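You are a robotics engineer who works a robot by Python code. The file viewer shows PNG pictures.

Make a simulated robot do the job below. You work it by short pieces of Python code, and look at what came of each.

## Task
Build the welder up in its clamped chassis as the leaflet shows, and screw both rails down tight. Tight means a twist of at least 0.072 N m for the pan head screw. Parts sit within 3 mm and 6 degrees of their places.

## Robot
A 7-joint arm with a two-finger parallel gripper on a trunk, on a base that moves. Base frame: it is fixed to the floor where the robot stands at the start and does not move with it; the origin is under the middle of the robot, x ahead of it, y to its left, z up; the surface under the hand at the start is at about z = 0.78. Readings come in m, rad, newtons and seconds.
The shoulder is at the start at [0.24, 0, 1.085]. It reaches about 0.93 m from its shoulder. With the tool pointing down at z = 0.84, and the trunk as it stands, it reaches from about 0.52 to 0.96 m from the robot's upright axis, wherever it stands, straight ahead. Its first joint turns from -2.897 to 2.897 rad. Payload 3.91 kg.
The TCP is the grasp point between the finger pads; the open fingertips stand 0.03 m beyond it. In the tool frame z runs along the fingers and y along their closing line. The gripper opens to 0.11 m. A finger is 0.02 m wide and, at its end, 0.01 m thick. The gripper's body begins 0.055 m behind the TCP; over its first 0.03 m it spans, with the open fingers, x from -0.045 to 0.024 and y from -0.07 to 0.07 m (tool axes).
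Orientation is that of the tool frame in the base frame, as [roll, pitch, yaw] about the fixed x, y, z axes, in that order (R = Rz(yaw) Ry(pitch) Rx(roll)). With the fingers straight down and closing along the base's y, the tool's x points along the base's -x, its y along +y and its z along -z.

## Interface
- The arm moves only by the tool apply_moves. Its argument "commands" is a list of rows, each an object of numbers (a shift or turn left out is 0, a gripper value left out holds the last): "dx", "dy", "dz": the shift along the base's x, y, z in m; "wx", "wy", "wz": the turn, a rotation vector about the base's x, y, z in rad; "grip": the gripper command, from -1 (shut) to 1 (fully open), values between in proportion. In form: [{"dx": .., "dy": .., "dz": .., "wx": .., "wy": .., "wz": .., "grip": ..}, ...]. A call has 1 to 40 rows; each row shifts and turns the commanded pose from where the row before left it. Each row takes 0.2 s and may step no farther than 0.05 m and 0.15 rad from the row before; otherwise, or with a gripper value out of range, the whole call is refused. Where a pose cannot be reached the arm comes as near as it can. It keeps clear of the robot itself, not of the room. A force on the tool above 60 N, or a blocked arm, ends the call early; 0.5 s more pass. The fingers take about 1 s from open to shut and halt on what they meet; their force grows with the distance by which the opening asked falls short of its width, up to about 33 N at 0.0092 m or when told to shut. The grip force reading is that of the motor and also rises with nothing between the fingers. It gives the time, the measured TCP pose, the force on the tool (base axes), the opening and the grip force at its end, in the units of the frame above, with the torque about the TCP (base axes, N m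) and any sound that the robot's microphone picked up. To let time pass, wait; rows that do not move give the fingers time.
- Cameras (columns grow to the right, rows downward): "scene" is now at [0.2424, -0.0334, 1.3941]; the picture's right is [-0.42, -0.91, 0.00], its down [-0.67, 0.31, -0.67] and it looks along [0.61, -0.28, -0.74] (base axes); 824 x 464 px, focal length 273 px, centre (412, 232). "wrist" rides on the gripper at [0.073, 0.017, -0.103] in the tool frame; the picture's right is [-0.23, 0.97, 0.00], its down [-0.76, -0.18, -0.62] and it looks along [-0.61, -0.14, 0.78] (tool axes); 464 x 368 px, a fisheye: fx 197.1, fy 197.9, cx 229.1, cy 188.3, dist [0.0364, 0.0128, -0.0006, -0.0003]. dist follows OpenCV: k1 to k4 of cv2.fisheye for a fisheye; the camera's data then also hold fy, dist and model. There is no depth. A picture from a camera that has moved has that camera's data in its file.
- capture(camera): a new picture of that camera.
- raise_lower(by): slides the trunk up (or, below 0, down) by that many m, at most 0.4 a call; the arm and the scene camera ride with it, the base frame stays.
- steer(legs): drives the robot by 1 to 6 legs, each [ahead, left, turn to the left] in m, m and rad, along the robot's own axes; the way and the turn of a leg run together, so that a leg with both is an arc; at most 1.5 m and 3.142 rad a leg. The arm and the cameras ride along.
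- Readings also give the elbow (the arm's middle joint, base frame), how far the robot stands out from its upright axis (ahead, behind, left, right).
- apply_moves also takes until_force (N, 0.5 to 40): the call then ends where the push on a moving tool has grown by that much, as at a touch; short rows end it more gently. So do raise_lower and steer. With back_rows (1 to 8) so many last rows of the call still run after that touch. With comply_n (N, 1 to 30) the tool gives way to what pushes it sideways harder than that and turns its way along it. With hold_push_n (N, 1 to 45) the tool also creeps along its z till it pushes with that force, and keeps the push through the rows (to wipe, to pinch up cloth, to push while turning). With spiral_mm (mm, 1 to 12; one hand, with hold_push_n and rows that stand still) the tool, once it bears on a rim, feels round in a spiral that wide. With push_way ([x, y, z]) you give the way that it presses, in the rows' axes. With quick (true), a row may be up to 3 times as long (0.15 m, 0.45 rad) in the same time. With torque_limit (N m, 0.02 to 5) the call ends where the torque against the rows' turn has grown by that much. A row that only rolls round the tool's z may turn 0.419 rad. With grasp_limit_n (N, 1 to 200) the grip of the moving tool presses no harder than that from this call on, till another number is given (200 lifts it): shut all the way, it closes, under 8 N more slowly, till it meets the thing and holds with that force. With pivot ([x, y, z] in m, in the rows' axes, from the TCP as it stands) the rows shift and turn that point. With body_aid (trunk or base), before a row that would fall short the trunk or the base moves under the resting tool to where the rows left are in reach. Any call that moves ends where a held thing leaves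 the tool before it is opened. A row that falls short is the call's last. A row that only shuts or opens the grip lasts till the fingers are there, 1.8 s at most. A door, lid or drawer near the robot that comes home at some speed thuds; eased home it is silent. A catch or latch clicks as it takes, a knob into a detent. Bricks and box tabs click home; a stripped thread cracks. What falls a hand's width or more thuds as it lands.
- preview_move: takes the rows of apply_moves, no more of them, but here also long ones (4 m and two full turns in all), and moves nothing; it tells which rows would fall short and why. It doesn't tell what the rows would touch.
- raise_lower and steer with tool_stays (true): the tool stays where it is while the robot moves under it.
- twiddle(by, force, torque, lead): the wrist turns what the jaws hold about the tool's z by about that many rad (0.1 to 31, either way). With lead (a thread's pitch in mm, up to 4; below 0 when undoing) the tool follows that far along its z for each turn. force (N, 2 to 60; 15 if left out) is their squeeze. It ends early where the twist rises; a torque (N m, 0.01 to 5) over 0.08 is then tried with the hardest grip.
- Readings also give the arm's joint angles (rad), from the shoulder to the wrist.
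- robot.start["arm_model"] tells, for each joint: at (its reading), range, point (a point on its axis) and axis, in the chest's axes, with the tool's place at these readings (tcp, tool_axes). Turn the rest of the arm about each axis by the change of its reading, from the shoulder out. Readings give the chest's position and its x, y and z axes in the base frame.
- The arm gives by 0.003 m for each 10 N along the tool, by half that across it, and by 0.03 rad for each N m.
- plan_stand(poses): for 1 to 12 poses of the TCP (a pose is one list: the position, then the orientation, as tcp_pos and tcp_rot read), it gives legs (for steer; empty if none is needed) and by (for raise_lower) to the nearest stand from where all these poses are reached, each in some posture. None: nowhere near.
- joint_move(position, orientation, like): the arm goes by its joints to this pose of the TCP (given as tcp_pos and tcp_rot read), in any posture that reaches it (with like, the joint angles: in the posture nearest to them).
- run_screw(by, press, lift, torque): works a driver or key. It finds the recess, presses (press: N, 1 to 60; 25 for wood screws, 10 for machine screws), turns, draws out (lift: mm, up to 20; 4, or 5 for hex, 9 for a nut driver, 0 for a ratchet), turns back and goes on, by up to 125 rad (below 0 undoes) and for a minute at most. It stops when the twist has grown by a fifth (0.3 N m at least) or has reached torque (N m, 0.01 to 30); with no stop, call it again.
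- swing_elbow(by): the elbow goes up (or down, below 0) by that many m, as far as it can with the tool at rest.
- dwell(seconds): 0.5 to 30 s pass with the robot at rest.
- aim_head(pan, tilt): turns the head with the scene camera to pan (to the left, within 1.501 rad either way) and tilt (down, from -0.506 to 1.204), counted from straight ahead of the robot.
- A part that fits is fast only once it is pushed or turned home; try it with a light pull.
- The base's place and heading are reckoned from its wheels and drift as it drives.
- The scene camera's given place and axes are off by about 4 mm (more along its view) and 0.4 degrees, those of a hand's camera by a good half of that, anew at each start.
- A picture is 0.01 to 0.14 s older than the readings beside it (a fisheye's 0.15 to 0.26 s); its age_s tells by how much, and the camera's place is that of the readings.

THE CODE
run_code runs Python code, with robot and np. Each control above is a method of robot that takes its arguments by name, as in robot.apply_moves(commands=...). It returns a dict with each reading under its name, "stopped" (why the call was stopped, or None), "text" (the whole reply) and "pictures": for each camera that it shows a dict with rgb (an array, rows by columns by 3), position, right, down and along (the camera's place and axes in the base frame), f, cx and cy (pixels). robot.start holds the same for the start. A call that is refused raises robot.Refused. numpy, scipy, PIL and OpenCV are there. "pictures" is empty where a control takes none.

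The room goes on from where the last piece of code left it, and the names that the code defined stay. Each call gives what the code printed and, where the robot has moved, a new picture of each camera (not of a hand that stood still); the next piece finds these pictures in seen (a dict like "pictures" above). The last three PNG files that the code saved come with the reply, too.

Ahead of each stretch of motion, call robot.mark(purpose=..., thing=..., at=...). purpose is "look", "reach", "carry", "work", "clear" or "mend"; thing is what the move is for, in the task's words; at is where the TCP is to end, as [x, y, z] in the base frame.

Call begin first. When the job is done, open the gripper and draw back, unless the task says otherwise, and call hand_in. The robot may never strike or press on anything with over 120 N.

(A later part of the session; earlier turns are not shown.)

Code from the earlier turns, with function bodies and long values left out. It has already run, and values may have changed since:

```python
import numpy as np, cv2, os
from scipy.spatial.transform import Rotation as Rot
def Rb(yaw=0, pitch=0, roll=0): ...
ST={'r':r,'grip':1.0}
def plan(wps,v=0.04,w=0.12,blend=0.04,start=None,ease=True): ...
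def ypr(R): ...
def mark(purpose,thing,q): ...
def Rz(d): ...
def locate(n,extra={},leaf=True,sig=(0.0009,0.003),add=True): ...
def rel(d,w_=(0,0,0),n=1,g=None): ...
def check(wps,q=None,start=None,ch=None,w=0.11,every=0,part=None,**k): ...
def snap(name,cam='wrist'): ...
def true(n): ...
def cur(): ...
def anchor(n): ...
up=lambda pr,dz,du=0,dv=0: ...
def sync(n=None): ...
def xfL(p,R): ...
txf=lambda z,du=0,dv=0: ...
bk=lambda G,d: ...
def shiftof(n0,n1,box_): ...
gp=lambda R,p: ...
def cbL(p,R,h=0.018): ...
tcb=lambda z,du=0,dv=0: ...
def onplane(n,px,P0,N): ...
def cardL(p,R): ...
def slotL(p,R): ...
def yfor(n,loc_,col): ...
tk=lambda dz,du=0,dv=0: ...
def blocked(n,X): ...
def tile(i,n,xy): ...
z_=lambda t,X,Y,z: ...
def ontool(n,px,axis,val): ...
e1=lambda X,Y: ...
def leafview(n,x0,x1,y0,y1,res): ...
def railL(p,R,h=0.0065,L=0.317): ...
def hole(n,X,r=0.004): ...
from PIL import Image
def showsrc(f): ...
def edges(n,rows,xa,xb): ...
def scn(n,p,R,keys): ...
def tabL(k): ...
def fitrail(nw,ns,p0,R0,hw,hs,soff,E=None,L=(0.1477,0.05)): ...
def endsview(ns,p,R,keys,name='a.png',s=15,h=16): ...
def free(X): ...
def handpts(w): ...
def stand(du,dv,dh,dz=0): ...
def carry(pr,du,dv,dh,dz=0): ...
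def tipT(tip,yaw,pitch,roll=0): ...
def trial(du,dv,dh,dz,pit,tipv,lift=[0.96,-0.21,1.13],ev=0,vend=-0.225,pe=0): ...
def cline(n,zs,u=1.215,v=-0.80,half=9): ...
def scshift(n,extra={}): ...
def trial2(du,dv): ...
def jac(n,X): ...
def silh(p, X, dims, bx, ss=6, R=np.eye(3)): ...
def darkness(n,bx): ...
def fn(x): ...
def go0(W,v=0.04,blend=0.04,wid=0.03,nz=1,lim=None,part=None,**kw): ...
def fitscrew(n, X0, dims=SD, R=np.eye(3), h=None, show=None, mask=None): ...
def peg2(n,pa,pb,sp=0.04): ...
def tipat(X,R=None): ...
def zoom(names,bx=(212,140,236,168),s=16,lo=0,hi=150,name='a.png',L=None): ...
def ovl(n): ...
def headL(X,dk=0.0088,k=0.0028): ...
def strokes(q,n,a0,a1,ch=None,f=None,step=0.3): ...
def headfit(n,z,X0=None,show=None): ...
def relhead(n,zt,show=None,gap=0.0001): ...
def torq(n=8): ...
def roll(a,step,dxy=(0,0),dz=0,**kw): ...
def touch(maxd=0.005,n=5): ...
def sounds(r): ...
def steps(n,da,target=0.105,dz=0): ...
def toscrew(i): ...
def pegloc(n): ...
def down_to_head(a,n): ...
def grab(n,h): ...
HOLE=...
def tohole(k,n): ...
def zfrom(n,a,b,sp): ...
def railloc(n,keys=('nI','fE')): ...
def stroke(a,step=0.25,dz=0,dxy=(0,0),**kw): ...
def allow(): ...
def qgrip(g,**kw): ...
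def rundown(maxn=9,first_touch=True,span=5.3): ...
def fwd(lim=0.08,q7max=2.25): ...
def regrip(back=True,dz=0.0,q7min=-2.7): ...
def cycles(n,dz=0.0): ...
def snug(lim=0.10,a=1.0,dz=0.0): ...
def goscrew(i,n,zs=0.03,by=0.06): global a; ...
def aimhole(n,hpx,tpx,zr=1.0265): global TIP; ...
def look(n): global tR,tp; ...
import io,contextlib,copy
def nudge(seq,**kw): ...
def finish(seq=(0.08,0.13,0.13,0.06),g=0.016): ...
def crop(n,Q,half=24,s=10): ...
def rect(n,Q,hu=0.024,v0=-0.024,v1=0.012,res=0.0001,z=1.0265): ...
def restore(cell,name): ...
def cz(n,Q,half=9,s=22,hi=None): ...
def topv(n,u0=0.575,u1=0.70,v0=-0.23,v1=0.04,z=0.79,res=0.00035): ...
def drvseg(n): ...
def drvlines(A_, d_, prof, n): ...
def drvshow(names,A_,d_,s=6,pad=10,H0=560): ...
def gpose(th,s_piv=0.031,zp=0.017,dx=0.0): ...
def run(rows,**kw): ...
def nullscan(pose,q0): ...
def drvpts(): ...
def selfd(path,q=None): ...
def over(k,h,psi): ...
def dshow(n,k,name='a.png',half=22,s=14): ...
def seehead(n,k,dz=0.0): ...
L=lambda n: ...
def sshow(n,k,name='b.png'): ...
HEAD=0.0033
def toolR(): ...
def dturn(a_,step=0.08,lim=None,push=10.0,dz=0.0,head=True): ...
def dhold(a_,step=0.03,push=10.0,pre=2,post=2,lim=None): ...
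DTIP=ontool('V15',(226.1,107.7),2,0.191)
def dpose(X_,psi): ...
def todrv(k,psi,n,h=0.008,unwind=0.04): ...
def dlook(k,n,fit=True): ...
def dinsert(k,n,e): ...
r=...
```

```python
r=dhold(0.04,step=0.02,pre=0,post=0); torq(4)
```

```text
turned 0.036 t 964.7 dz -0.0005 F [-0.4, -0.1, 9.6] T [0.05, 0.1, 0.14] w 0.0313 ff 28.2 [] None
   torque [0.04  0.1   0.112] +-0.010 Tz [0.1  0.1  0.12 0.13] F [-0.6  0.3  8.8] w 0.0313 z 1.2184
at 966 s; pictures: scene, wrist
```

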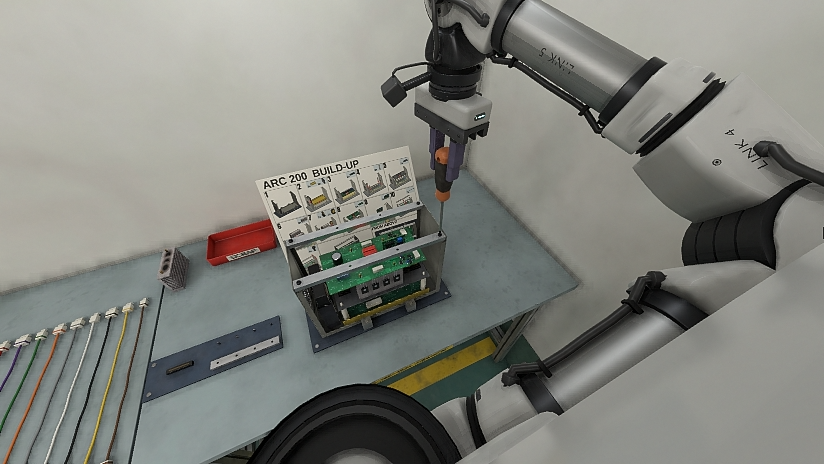

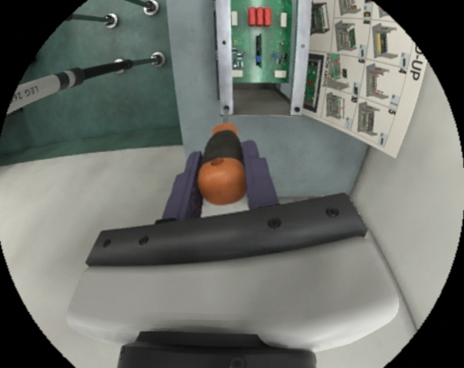

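```python
def leave(n):
    sync(n)
    try: locate(n,add=False)
    except Exception as e: print(e)
    anchor(n); ST['cmd']=(ST['cmd'][0]-[0,0,0.0025],ST['cmd'][1])
leave('V19')
HOLE['RF']=np.array([0.8342,-0.3849,1.0268])
e=todrv('RF',-25,'V20',h=0.016)
```

```text
V19 leaf 44 rms 0.21 {}
   tool [ 0.7248 -0.3779  1.2182] [-79.04   0.14  -0.32] corr mm [-2.4  1.4 -0.1] deg [-0.07 -0.09 -0.19] 
rows 11 min {'up': 0.278, 'fore': 0.28, 'wrist': 0.338, 'fing': 0.168, 'body': 0.253, 'cam': 0.291, 'part': 0.008} maxerr 0.0001 qend [ 1.36  1.99 -1.27  1.48 -1.16  1.88 -2.43] el [ 0.496 -0.442  1.318]
t 968.5 tcp [ 0.83   -0.3823  1.2359] ypr [-25.11  -0.11   0.09] F [-0.4  0.3 -0.8] T [-0.03 -0.02  0.01] w 0.0313 ff 28.3 stop None
   q [1.335, 1.937, -1.215, 1.475, -1.213, 1.941, -2.416] elbow [ 0.5039 -0.4479  1.3024] trunk [-0.676, 0.007]
   >> mean force: [0.77, -0.52, -1.24]
   >> joints allow a turn about the tool's z of: [0.698, -0.524]
   >> stops so far: 1
V20 leaf 94 rms 0.12 {}
   tool [ 0.8307 -0.3829  1.2375] [-25.03   0.01  -0.06] corr mm [-2.2  1.  -0.3] deg [-0.09 -0.05 -0.11] ('true-aim mm', array([-0.1, -0.8,  0.4]), array([-0.06,  0.01, -0.03]))
screw [ 0.8344 -0.384   1.0268] [0.0002 0.0009 0.    ]
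box (210, 85, 242, 123) tip px [226.1091 107.7283] tip-head [-0.0003 -0.0019  0.0164] axis [-0.0002 -0.001  -1.    ]
at 969 s; pictures: scene, wrist, a.png
```

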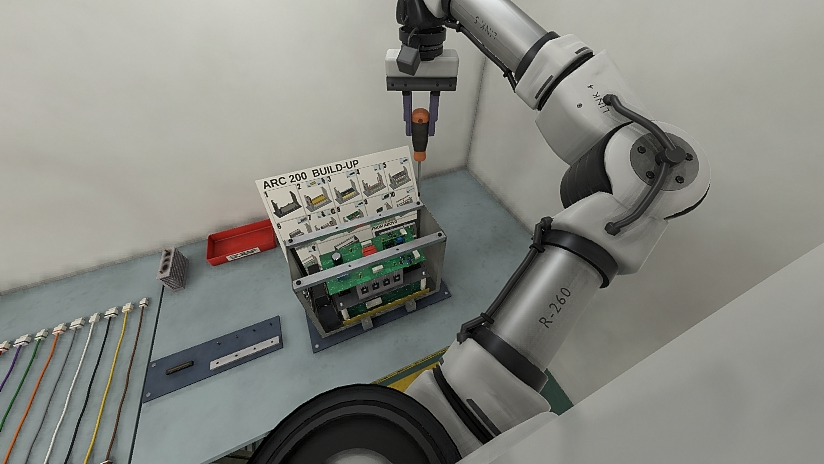

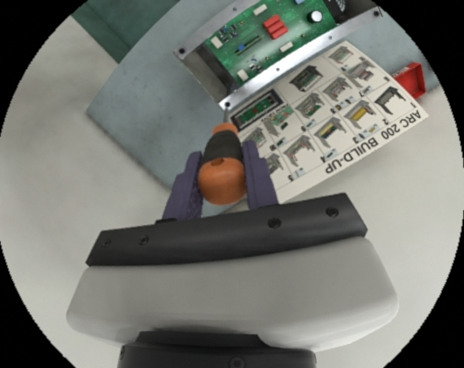

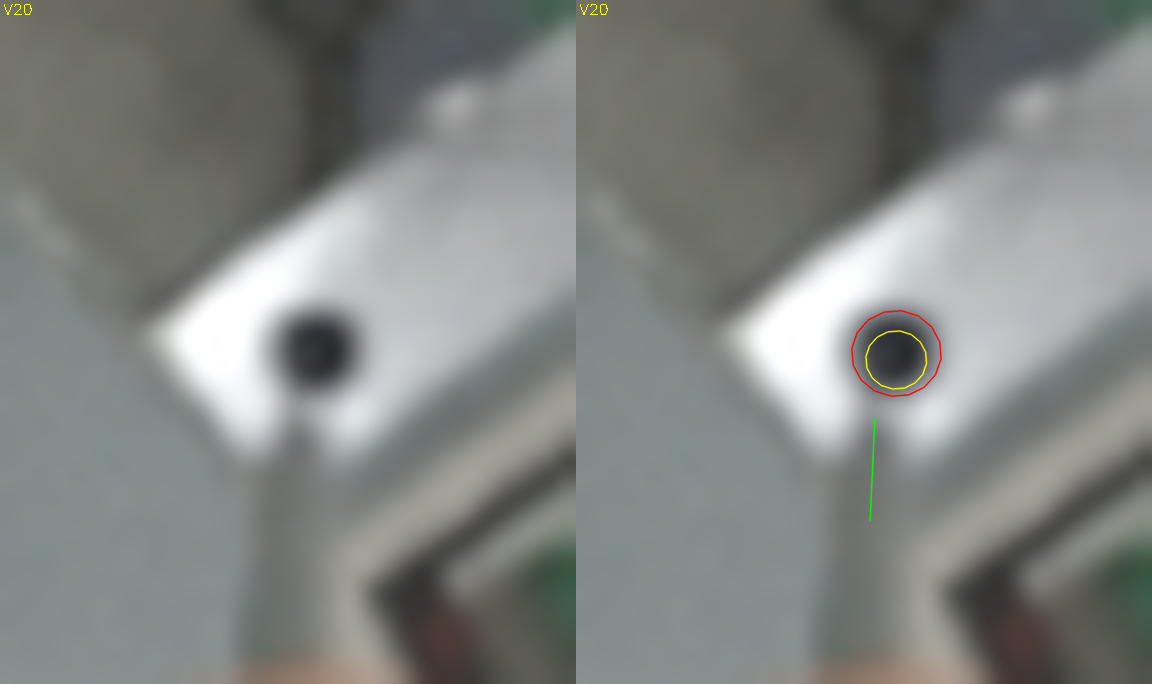

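```python
HOLE['RF']=np.array([0.8342,-0.3844,1.0268])
def dinsert(k,n,e):
    mark("work","pan head screw",over(k,-0.002,ypr(ST['cmd'][1])[0] if ST['cmd'] else -25)[0])
    h=e[2]
    r=run(rel([-e[0],-e[1],-(h-0.004)],n=3)+rel([0,0,-0.0095],n=7),until_force=4.0); ST['cmd']=None
    return dlook(k,n,fit=False)
e=dinsert('RF','V21',np.array([-0.0002,-0.0013,0.0164]))
print(robot.preview_move(commands=[dict(wz=-0.1)]*30)['text'])
```

```text
t 970.9 tcp [ 0.8306 -0.3806  1.217 ] ypr [-25.11  -0.06   0.09] F [-0.3  0.7 -0.1] T [ 0.04 -0.02  0.01] w 0.0313 ff 27.9 stop stopped in row 9: the force on the tool changed by as much as was asked; the commanded pose now lies on the row's line, as far along as the tool got
   q [1.347, 1.909, -1.227, 1.52, -1.227, 1.915, -2.398] elbow [ 0.5027 -0.4525  1.291 ] trunk [-0.676, 0.006]
   >> joints allow a turn about the tool's z of: [1.047, -0.524]
   >> stops so far: 1
   >> stopped in row 9: the force on the tool changed by as much as was asked; the commanded pose now lies on the row's line, as far along as the tool got
V21 leaf 94 rms 0.16 {}
   tool [ 0.8303 -0.3812  1.2185] [-25.13   0.01  -0.  ] corr mm [-2.5  1.   0.1] deg [-0.   -0.04 -0.17] 
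box (210, 85, 242, 123) tip px [226.1091 107.7283] tip-head [-0.0004  0.0005 -0.0026] axis [ 0.0002 -0.0001 -1.    ]
every row is in reach
at 971 s; pictures: scene, wrist, a.png
```

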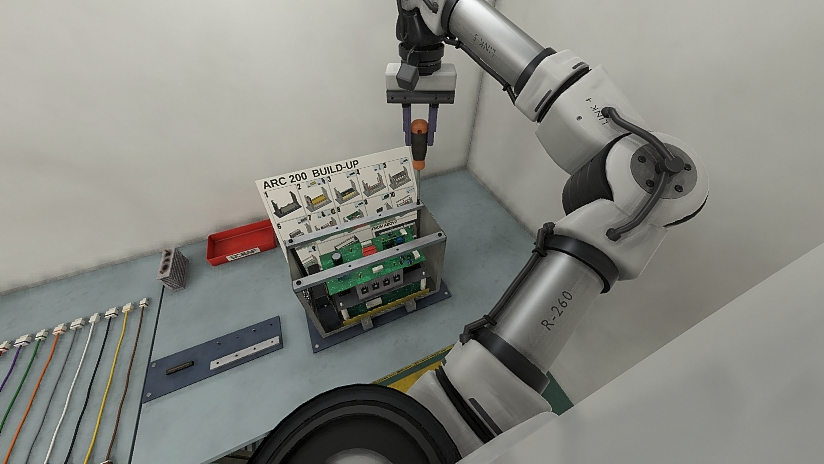

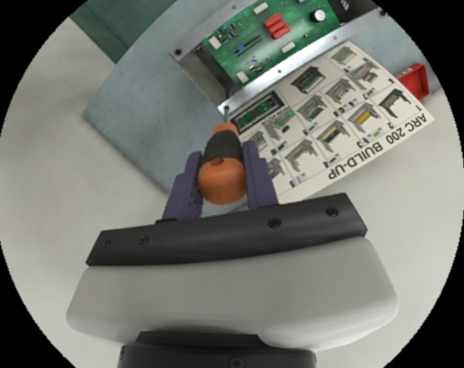

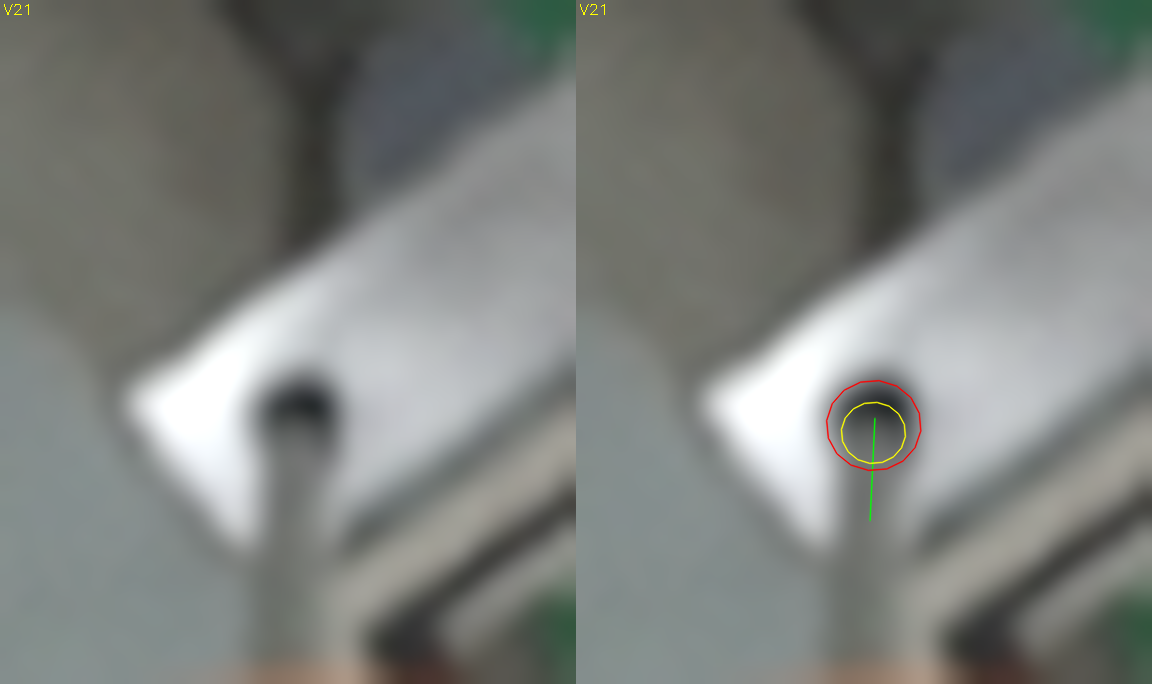

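```python
r,got=dturn(2.6,0.08,lim=0.12)
if r['stopped'] and 'torque' in r['stopped']:
    r=dhold(0.10,post=0); torq(4)
sync('V22')
Image.fromarray(zoom(['V21','V22'],hi=None,bx=(205,88,245,128),s=14)).save('a.png')
```

```text
turned 0.06 t 972.0 dz 0.0006 F [-0.5, 0.3, -0.6] T [0.03, 0.1, 0.01] w 0.0313 ff 28.6 q [ 1.35  1.92 -1.23  1.51 -1.22  1.91 -2.34] [] stopped in row 3: the torque grew by the amount asked; the commanded pose is now the measured one
   turned 0.092 t 973.6 dz 0.0000 F [-1.1, -0.6, 8.1] T [0.04, 0.05, 0.23] w 0.0313 ff 27.5 [] None
   torque [0.028 0.07  0.222] +-0.010 Tz [0.24 0.21 0.21 0.23] F [-0.8 -0.   8.6] w 0.0313 z 1.2188
at 975 s; pictures: scene, wrist, a.png
```

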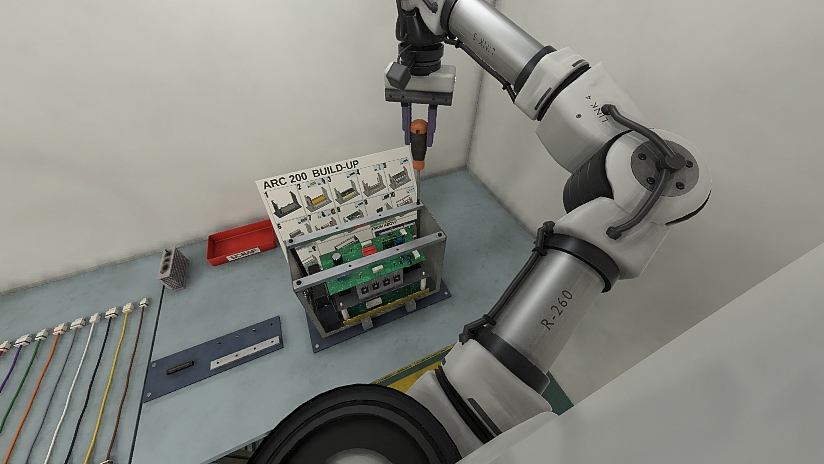

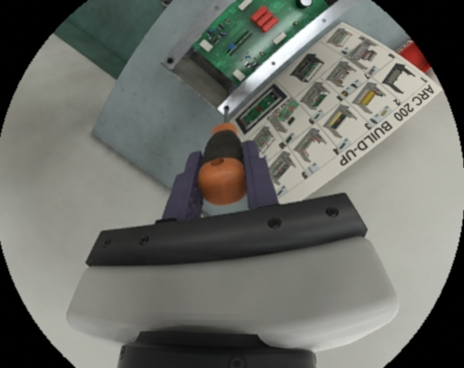

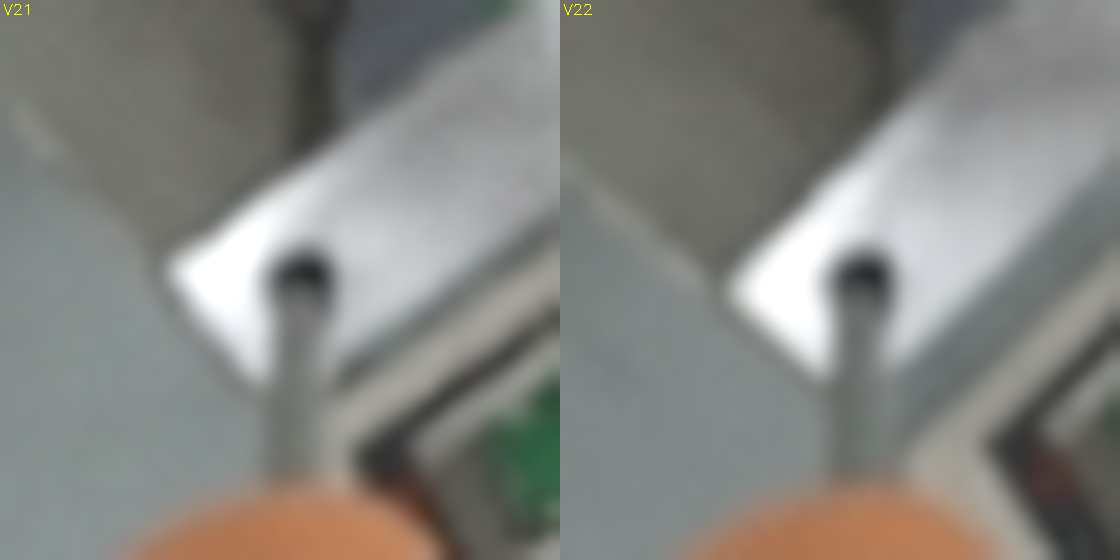

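```python
leave('V23')
HOLE['LF']=np.array([0.8365,-0.0895,1.028])
e=todrv('LF',28,'V24',h=0.016,unwind=0.05)
```

```text
V23 leaf 94 rms 0.13 {}
   tool [ 0.8304 -0.3809  1.2185] [-33.75   0.03   0.06] corr mm [-1.6  0.7  0.1] deg [-0.03 -0.19 -0.27] 
rows 12 min {'up': 0.252, 'fore': 0.289, 'wrist': 0.336, 'fing': 0.169, 'body': 0.254, 'cam': 0.292, 'part': 0.008} maxerr 0.0000 qend [ 0.89  2.01 -1.18  1.71 -1.06  1.86 -2.64] el [ 0.621 -0.359  1.325]
t 977.8 tcp [ 0.8323 -0.0894  1.2348] ypr [27.78 -0.23  0.26] F [ 0.2 -0.1  0.1] T [ 0.   -0.01 -0.03] w 0.0313 ff 28.5 stop None
   q [0.871, 1.957, -1.152, 1.703, -1.101, 1.902, -2.618] elbow [ 0.6302 -0.3627  1.3081] trunk [-0.676, 0.007]
   >> mean force: [0.19, 0.05, -1.7]
   >> joints allow a turn about the tool's z of: [5.585, -0.349]
   >> stops so far: 1
V24 leaf 66 rms 0.10 {}
   tool [ 0.8334 -0.0901  1.2374] [27.85  0.06  0.11] corr mm [-0.7  1.9 -0.4] deg [ 0.01 -0.2  -0.11] ('true-aim mm', array([ 1.1,  0.5, -0.9]), array([ 0.13,  0.  , -0.15]))
screw [ 0.8365 -0.0897  1.028 ] [-0.     -0.0002  0.    ]
box (210, 85, 242, 123) tip px [226.1091 107.7283] tip-head [0.0011 0.0011 0.0151] axis [-0.0001  0.0022 -1.    ]
at 978 s; pictures: scene, wrist, a.png
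```

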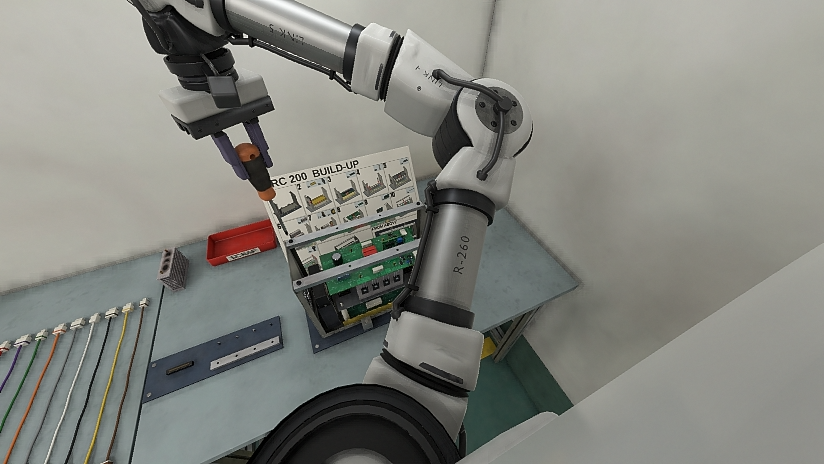

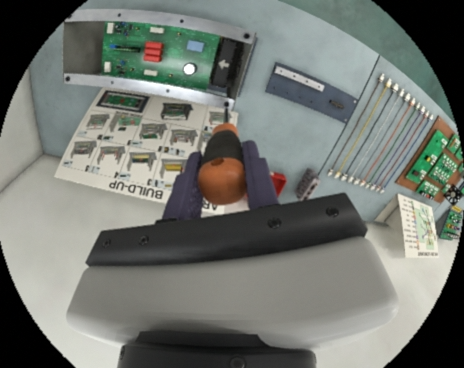

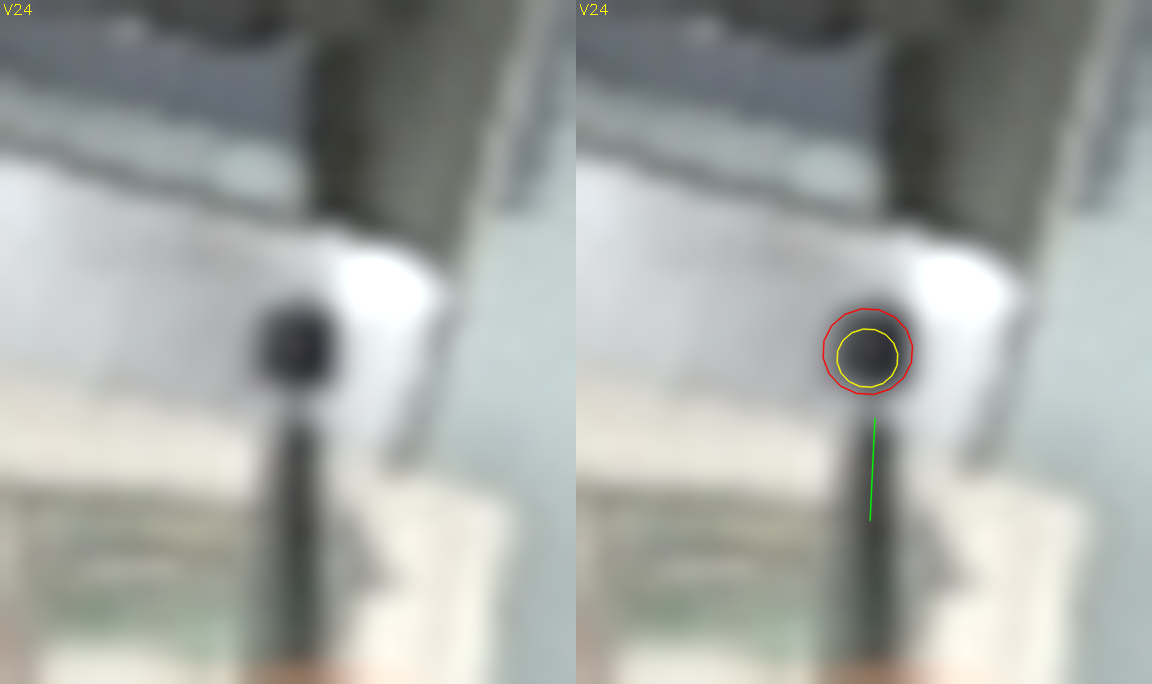

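```python
HOLE['LF']=np.array([0.8362,-0.0894,1.028])
e=dinsert('LF','V25',np.array([0.0013,0.0008,0.0151]))
print(robot.preview_move(commands=[dict(wz=-0.125)]*39)['text'])
```

```text
t 980.4 tcp [ 0.8303 -0.0909  1.2184] ypr [27.78  0.11  0.03] F [-0.9  0.4 -1. ] T [0.01 0.06 0.02] w 0.0313 ff 28.0 stop stopped in row 10: the force on the tool changed by as much as was asked; the commanded pose now lies on the row's line, as far along as the tool got
   q [0.885, 1.932, -1.164, 1.752, -1.122, 1.876, -2.601] elbow [ 0.6294 -0.367   1.2988] trunk [-0.676, 0.006]
   >> joints allow a turn about the tool's z of: [5.585, -0.349]
   >> stops so far: 1
   >> stopped in row 10: the force on the tool changed by as much as was asked; the commanded pose now lies on the row's line, as far along as the tool got
V25 leaf 64 rms 0.12 {}
   tool [ 0.8312 -0.0908  1.2196] [27.81  0.21 -0.05] corr mm [-1.1  2.3 -0.2] deg [ 0.09 -0.15 -0.16] 
box (210, 85, 242, 123) tip px [226.1091 107.7283] tip-head [-0.     -0.0001 -0.0027] axis [ 0.0036  0.001  -1.    ]
every row is in reach
at 980 s; pictures: scene, wrist, a.png
```

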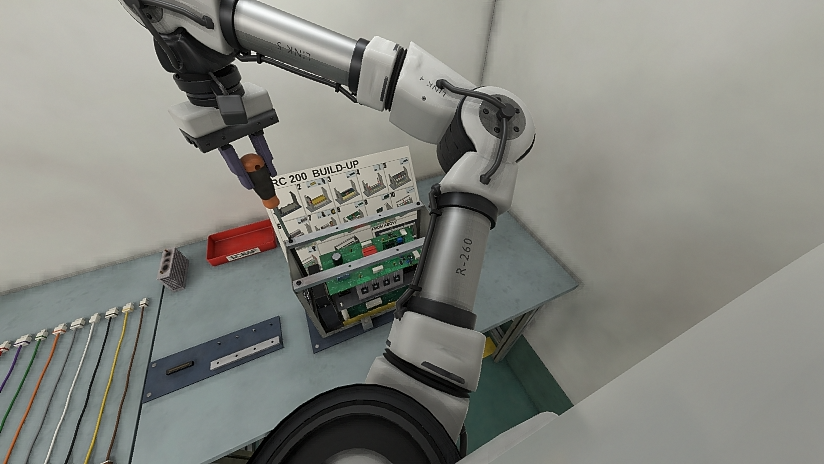

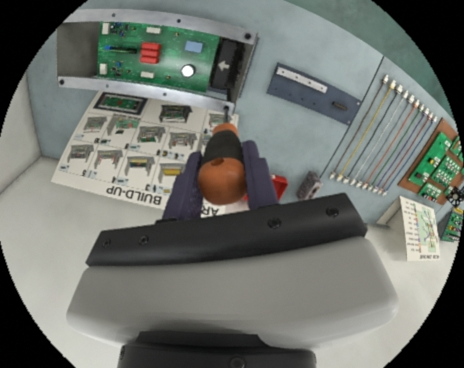

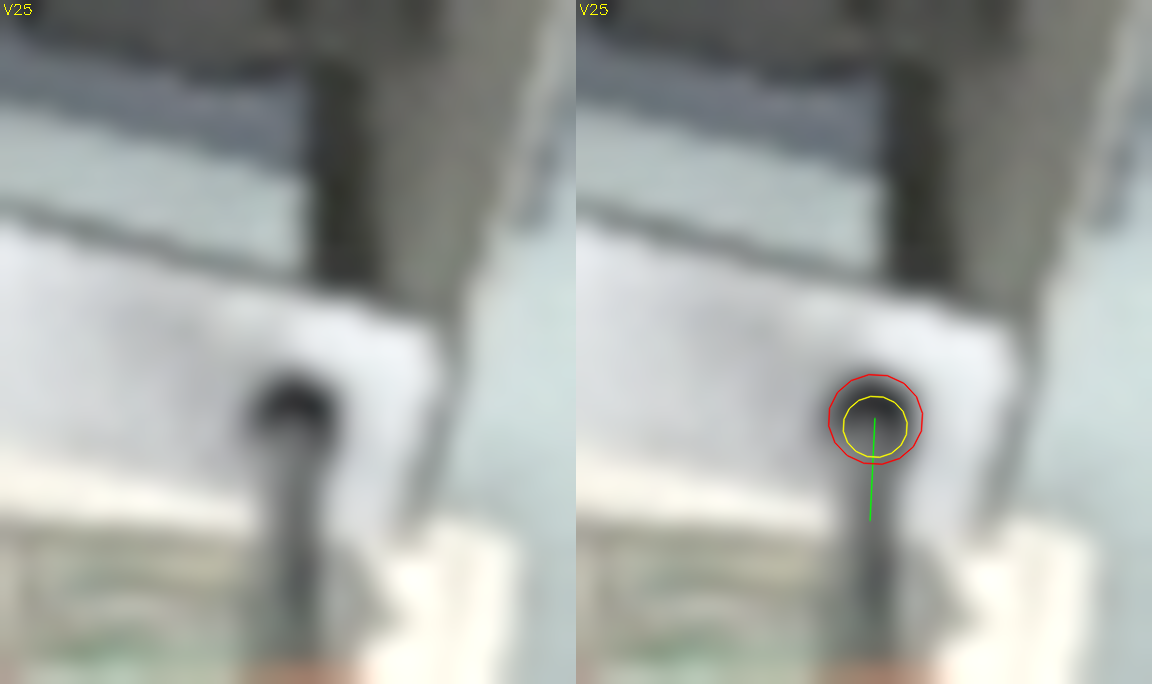

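```python
r,got=dturn(4.72,0.128,lim=0.09); TOT=[got]
sync('V26')
try: locate('V26',add=False)
except Exception as e: print(e)
Image.fromarray(zoom(['V25','V26'],hi=None,bx=(205,88,245,128),s=14)).save('a.png')
```

```text
turned 4.72 t 988.7 dz -0.0005 F [-1.0, 0.8, 8.6] T [0.03, 0.16, 0.0] w 0.0313 ff 28.7 q [ 0.96  2.18 -1.36  1.73 -0.94  1.66  1.96] [] None
V26 leaf 71 rms 0.16 {}
   tool [ 0.8379 -0.0937  1.2197] [117.52  -0.2   -0.  ] corr mm [-1.2  1.9  0.5] deg [-0.05 -0.15  0.12]
at 989 s; pictures: scene, wrist, a.png
```

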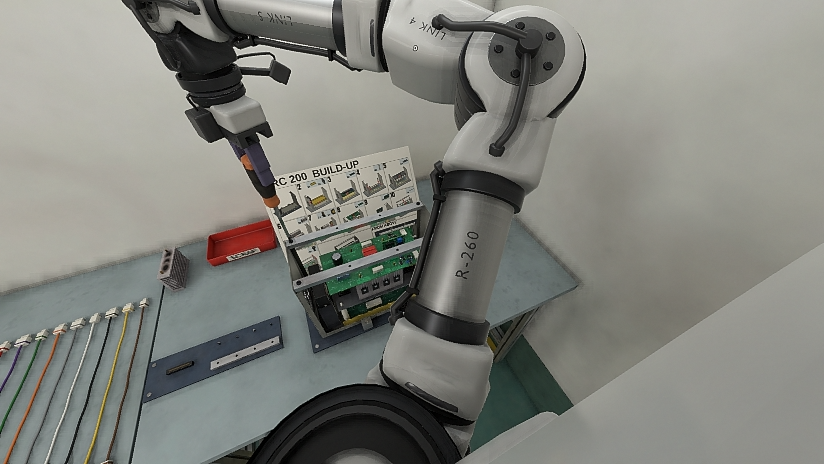

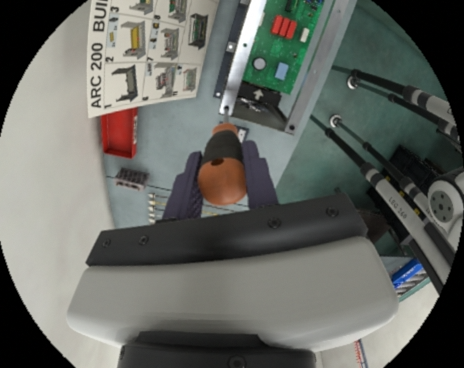

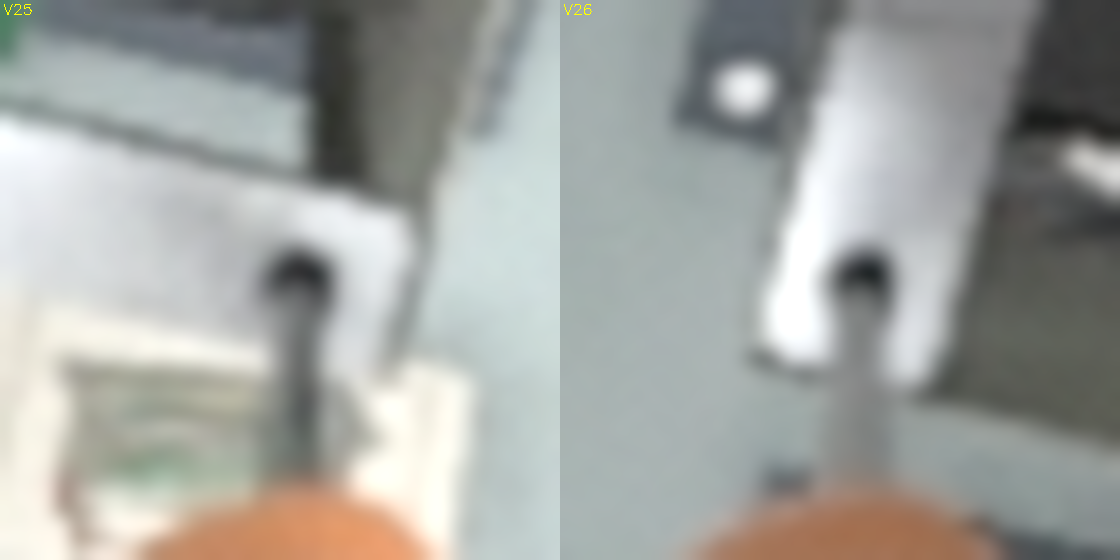

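```python
def dback(a_,lift=0.0085):
    R_=toolR(); Rn=Rot.from_euler('z',a_).as_matrix()@R_; d_=R_@DTIP-Rn@DTIP
    hd=[0.1,0.22,0.33]; rest=a_-2*sum(hd); n_=int(np.ceil(rest/0.4)); seq=hd+[rest/n_]*n_+hd[::-1]
    rows=[dict(dz=lift*0.5),dict(dz=lift*0.5)]+[dict(wz=x,dx=float(d_[0]*x/a_),dy=float(d_[1]*x/a_)) for x in seq]+[dict(dx=0.0)]
    r=run(rows); ST['cmd']=None; return r
dback(1.5*np.pi)
HOLE['LF'][2]=1.0275
e=dlook('LF','V27',fit=False)
```

```text
t 992.8 tcp [ 0.8311 -0.0923  1.2214] ypr [27.33 -0.29  0.03] F [-1.1 -1.1 -1.6] T [ 0.   -0.04  0.01] w 0.0313 ff 28.3 stop None
   q [0.874, 1.925, -1.161, 1.733, -1.129, 1.894, -2.599] elbow [ 0.6316 -0.3656  1.3013] trunk [-0.676, 0.006]
   >> joints allow a turn about the tool's z of: [5.585, -0.349]
   >> stops so far: 1
V27 leaf 63 rms 0.11 {}
   tool [ 0.834  -0.0923  1.2229] [27.33  0.02 -0.09] corr mm [-0.3  2.1  0.1] deg [ 0.04 -0.3  -0.11] 
box (210, 85, 242, 123) tip px [226.1091 107.7283] tip-head [ 0.0023 -0.002   0.0011] axis [ 0.0011 -0.0012 -1.    ]
at 993 s; pictures: scene, wrist, a.png
```

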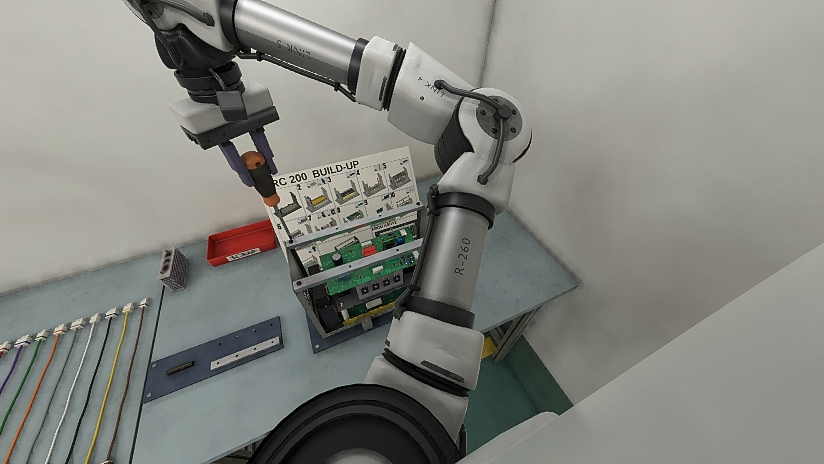

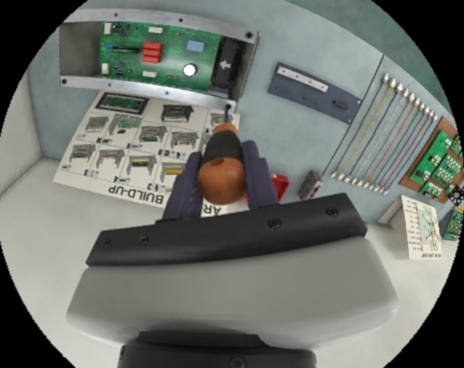

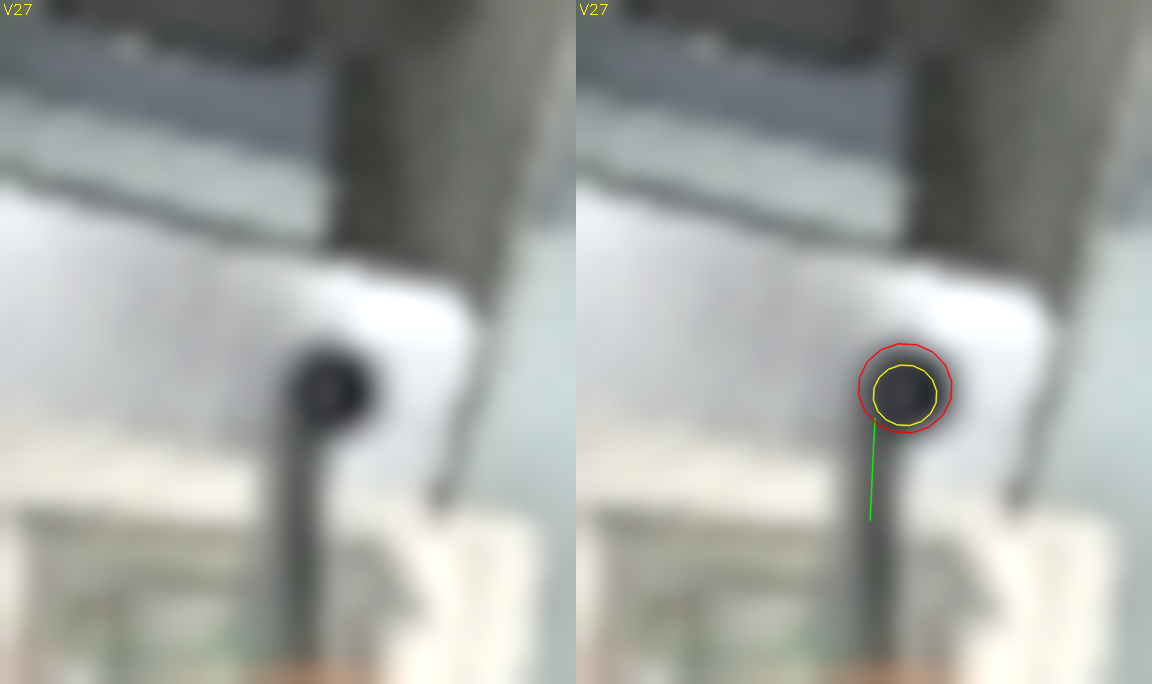

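```python
r=run(rel([-0.0022,0.0019,0.0005])+rel([0,0,0])+rel([0,0,-0.008],n=6),until_force=4.0); ST['cmd']=None
e=dlook('LF','V28',fit=False)
```

```text
t 995.0 tcp [ 0.8285 -0.0896  1.2178] ypr [27.33 -0.17 -0.03] F [ 0.6 -0.7  0.5] T [-0.03 -0.05  0.02] w 0.0313 ff 28.3 stop stopped in row 8: the force on the tool changed by as much as was asked; the commanded pose now lies on the row's line, as far along as the tool got
   q [0.876, 1.92, -1.161, 1.752, -1.131, 1.887, -2.585] elbow [ 0.6319 -0.3657  1.2982] trunk [-0.678, 0.005]
   >> joints allow a turn about the tool's z of: [5.585, -0.349]
   >> stops so far: 1
   >> stopped in row 8: the force on the tool changed by as much as was asked; the commanded pose now lies on the row's line, as far along as the tool got
V28 leaf 63 rms 0.12 {}
   tool [ 0.8304 -0.0896  1.2189] [27.25  0.11 -0.18] corr mm [-0.6  1.8  0.1] deg [-0.02 -0.25 -0.14] 
box (210, 85, 242, 123) tip px [226.1091 107.7283] tip-head [-0.0009  0.0005 -0.0029] axis [ 0.0031 -0.0019 -1.    ]
at 995 s; pictures: scene, wrist, a.png
```

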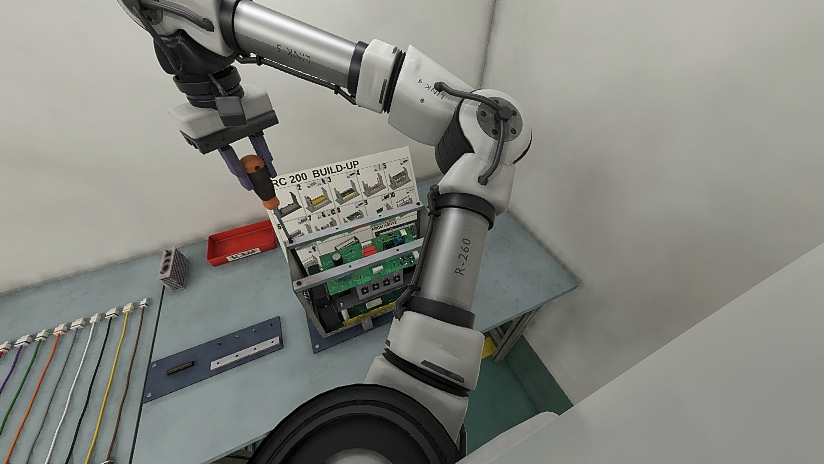

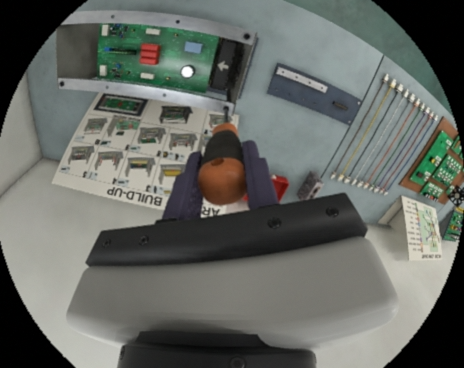

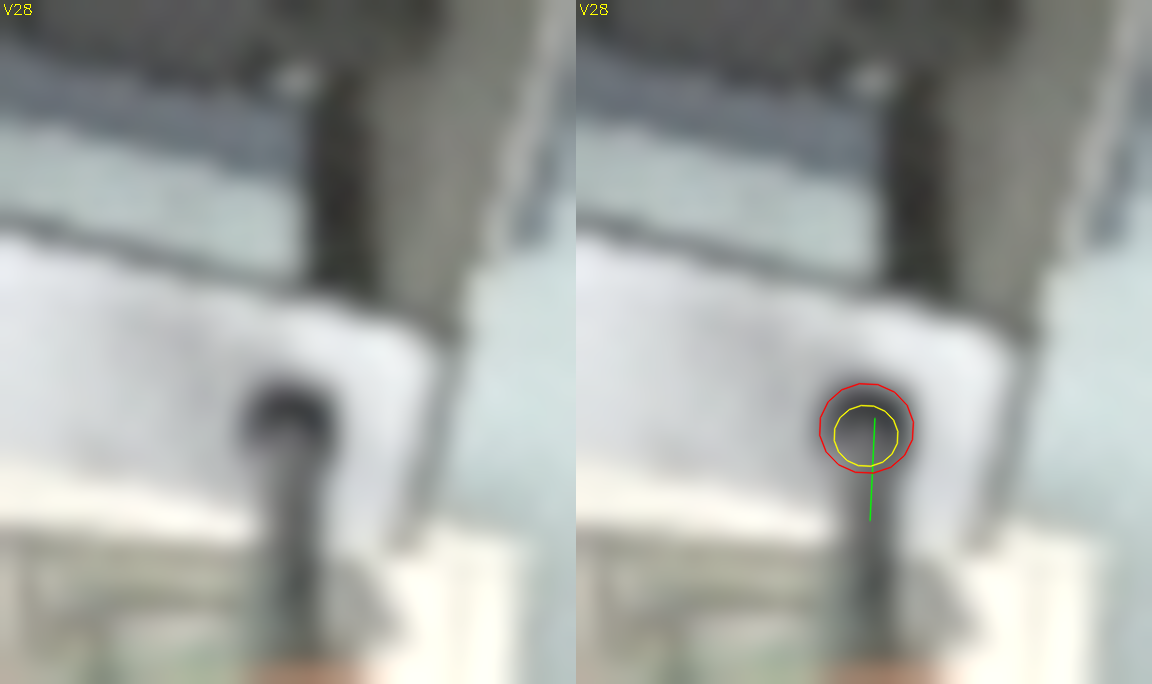

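```python
r,got=dturn(4.72,0.128,lim=0.09); TOT[0]+=got; print(TOT)
sync('V29')
try: locate('V29',add=False)
except Exception as e: print(e)
Image.fromarray(zoom(['V28','V29'],hi=None,bx=(205,88,245,128),s=14)).save('a.png')
```

```text
turned 2.29 t 1000.0 dz 0.0000 F [0.0, 0.0, -0.2] T [-0.1, 0.11, 0.02] w 0.0313 ff 28.7 q [ 0.95  2.18 -1.35  1.73 -0.94  1.65 -0.43] [] stopped in row 20: the torque grew by the amount asked; the commanded pose is now the measured one
[np.float64(7.010370614359173)]
V29 leaf 69 rms 0.12 {}
   tool [ 0.8381 -0.0849  1.219 ] [-104.26    0.08    0.39] corr mm [-0.4  0.7  0. ] deg [-0.17 -0.21 -0.25]
at 1000 s; pictures: scene, wrist, a.png
```

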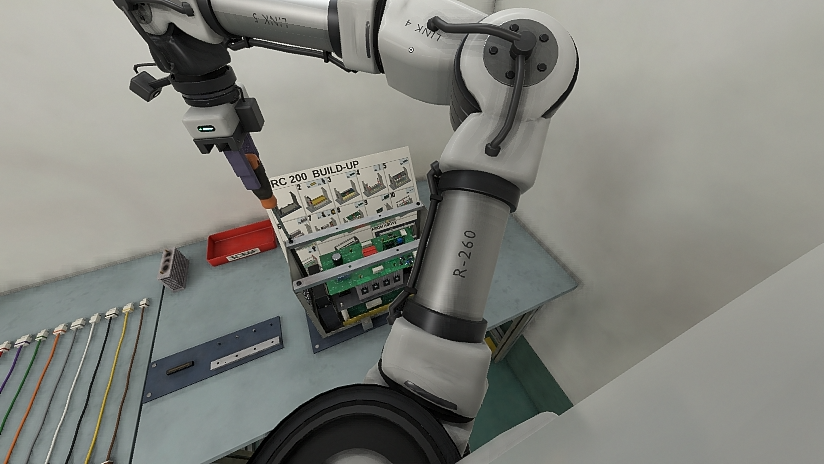

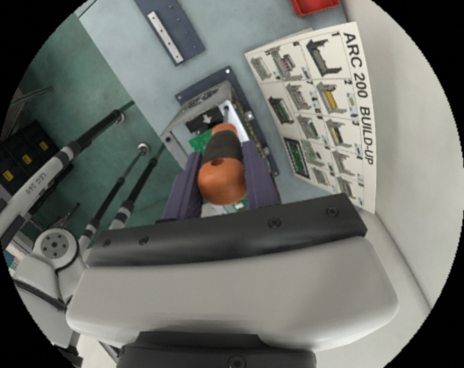

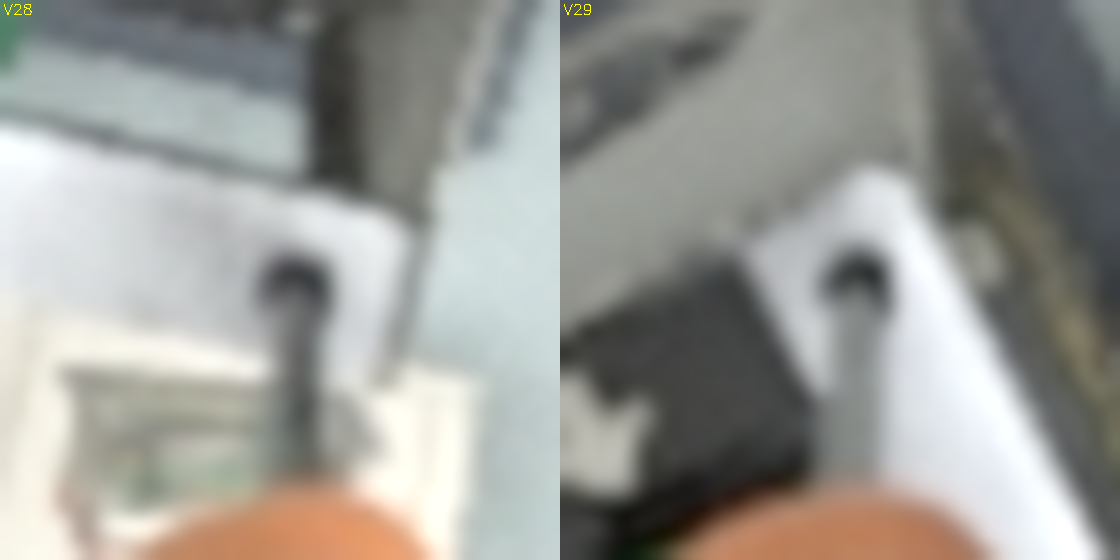

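```python
r=dhold(0.10,post=0); t_=torq(4)
```

```text
turned 0.093 t 1001.8 dz -0.0015 F [-0.1, -0.6, 9.4] T [-0.14, 0.02, 0.12] w 0.0313 ff 28.7 [] None
   torque [-0.08  -0.032  0.038] +-0.010 Tz [0.02 0.05 0.02 0.06] F [ 0.4 -0.5  9.4] w 0.0313 z 1.2175
at 1003 s; pictures: scene, wrist
```

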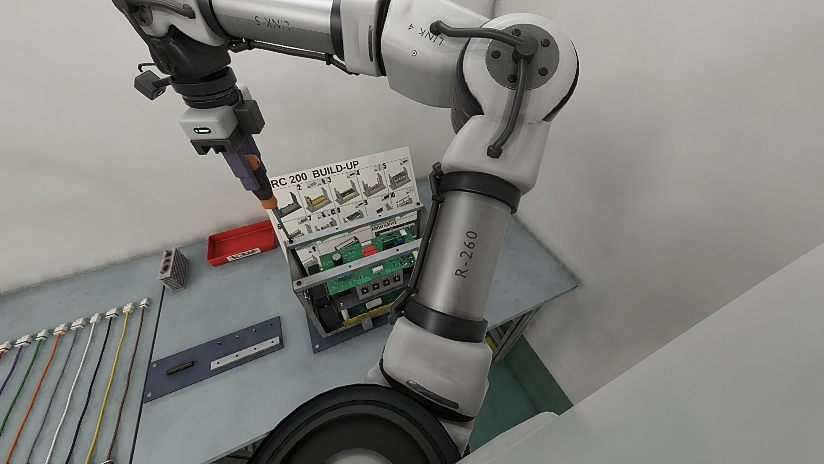

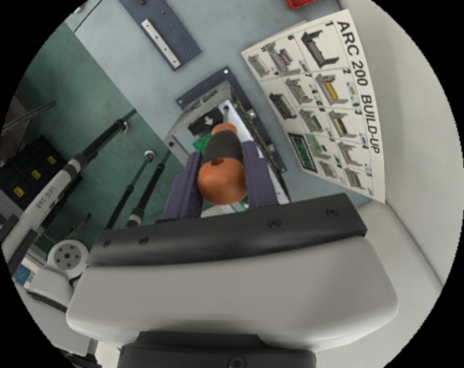

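```python
for i in range(4):
    r=dhold(0.12,step=0.04,pre=0,post=0); t_=torq(3)
    if t_>0.115 or r['stopped'] or sounds(r): break
```

```text
turned 0.120 t 1004.2 dz 0.0024 F [-0.4, 0.1, 9.2] T [-0.07, -0.01, 0.18] w 0.0313 ff 28.7 [] None
   torque [-0.073 -0.02   0.12 ] +-0.012 Tz [0.15 0.1  0.11] F [ 0.3 -0.1  9.3] w 0.0313 z 1.2199
at 1005 s; pictures: scene, wrist
```

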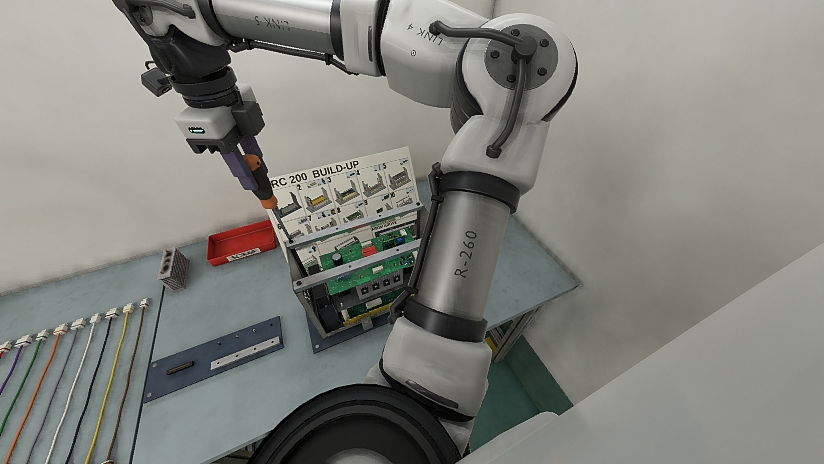

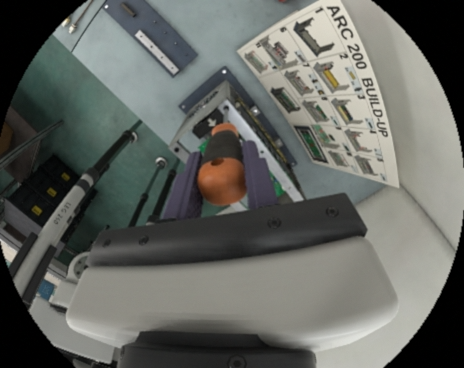

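```python
r=dhold(0.05,step=0.025,pre=0,post=0); t_=torq(4)
```

```text
turned 0.045 t 1006.1 dz -0.0014 F [0.4, -0.5, 8.2] T [-0.15, 0.03, 0.18] w 0.0313 ff 28.1 [] None
   torque [-0.128 -0.005  0.15 ] +-0.010 Tz [0.16 0.14 0.14 0.16] F [ 0.  -0.5  8.3] w 0.0313 z 1.2185
at 1007 s; pictures: scene, wrist
```

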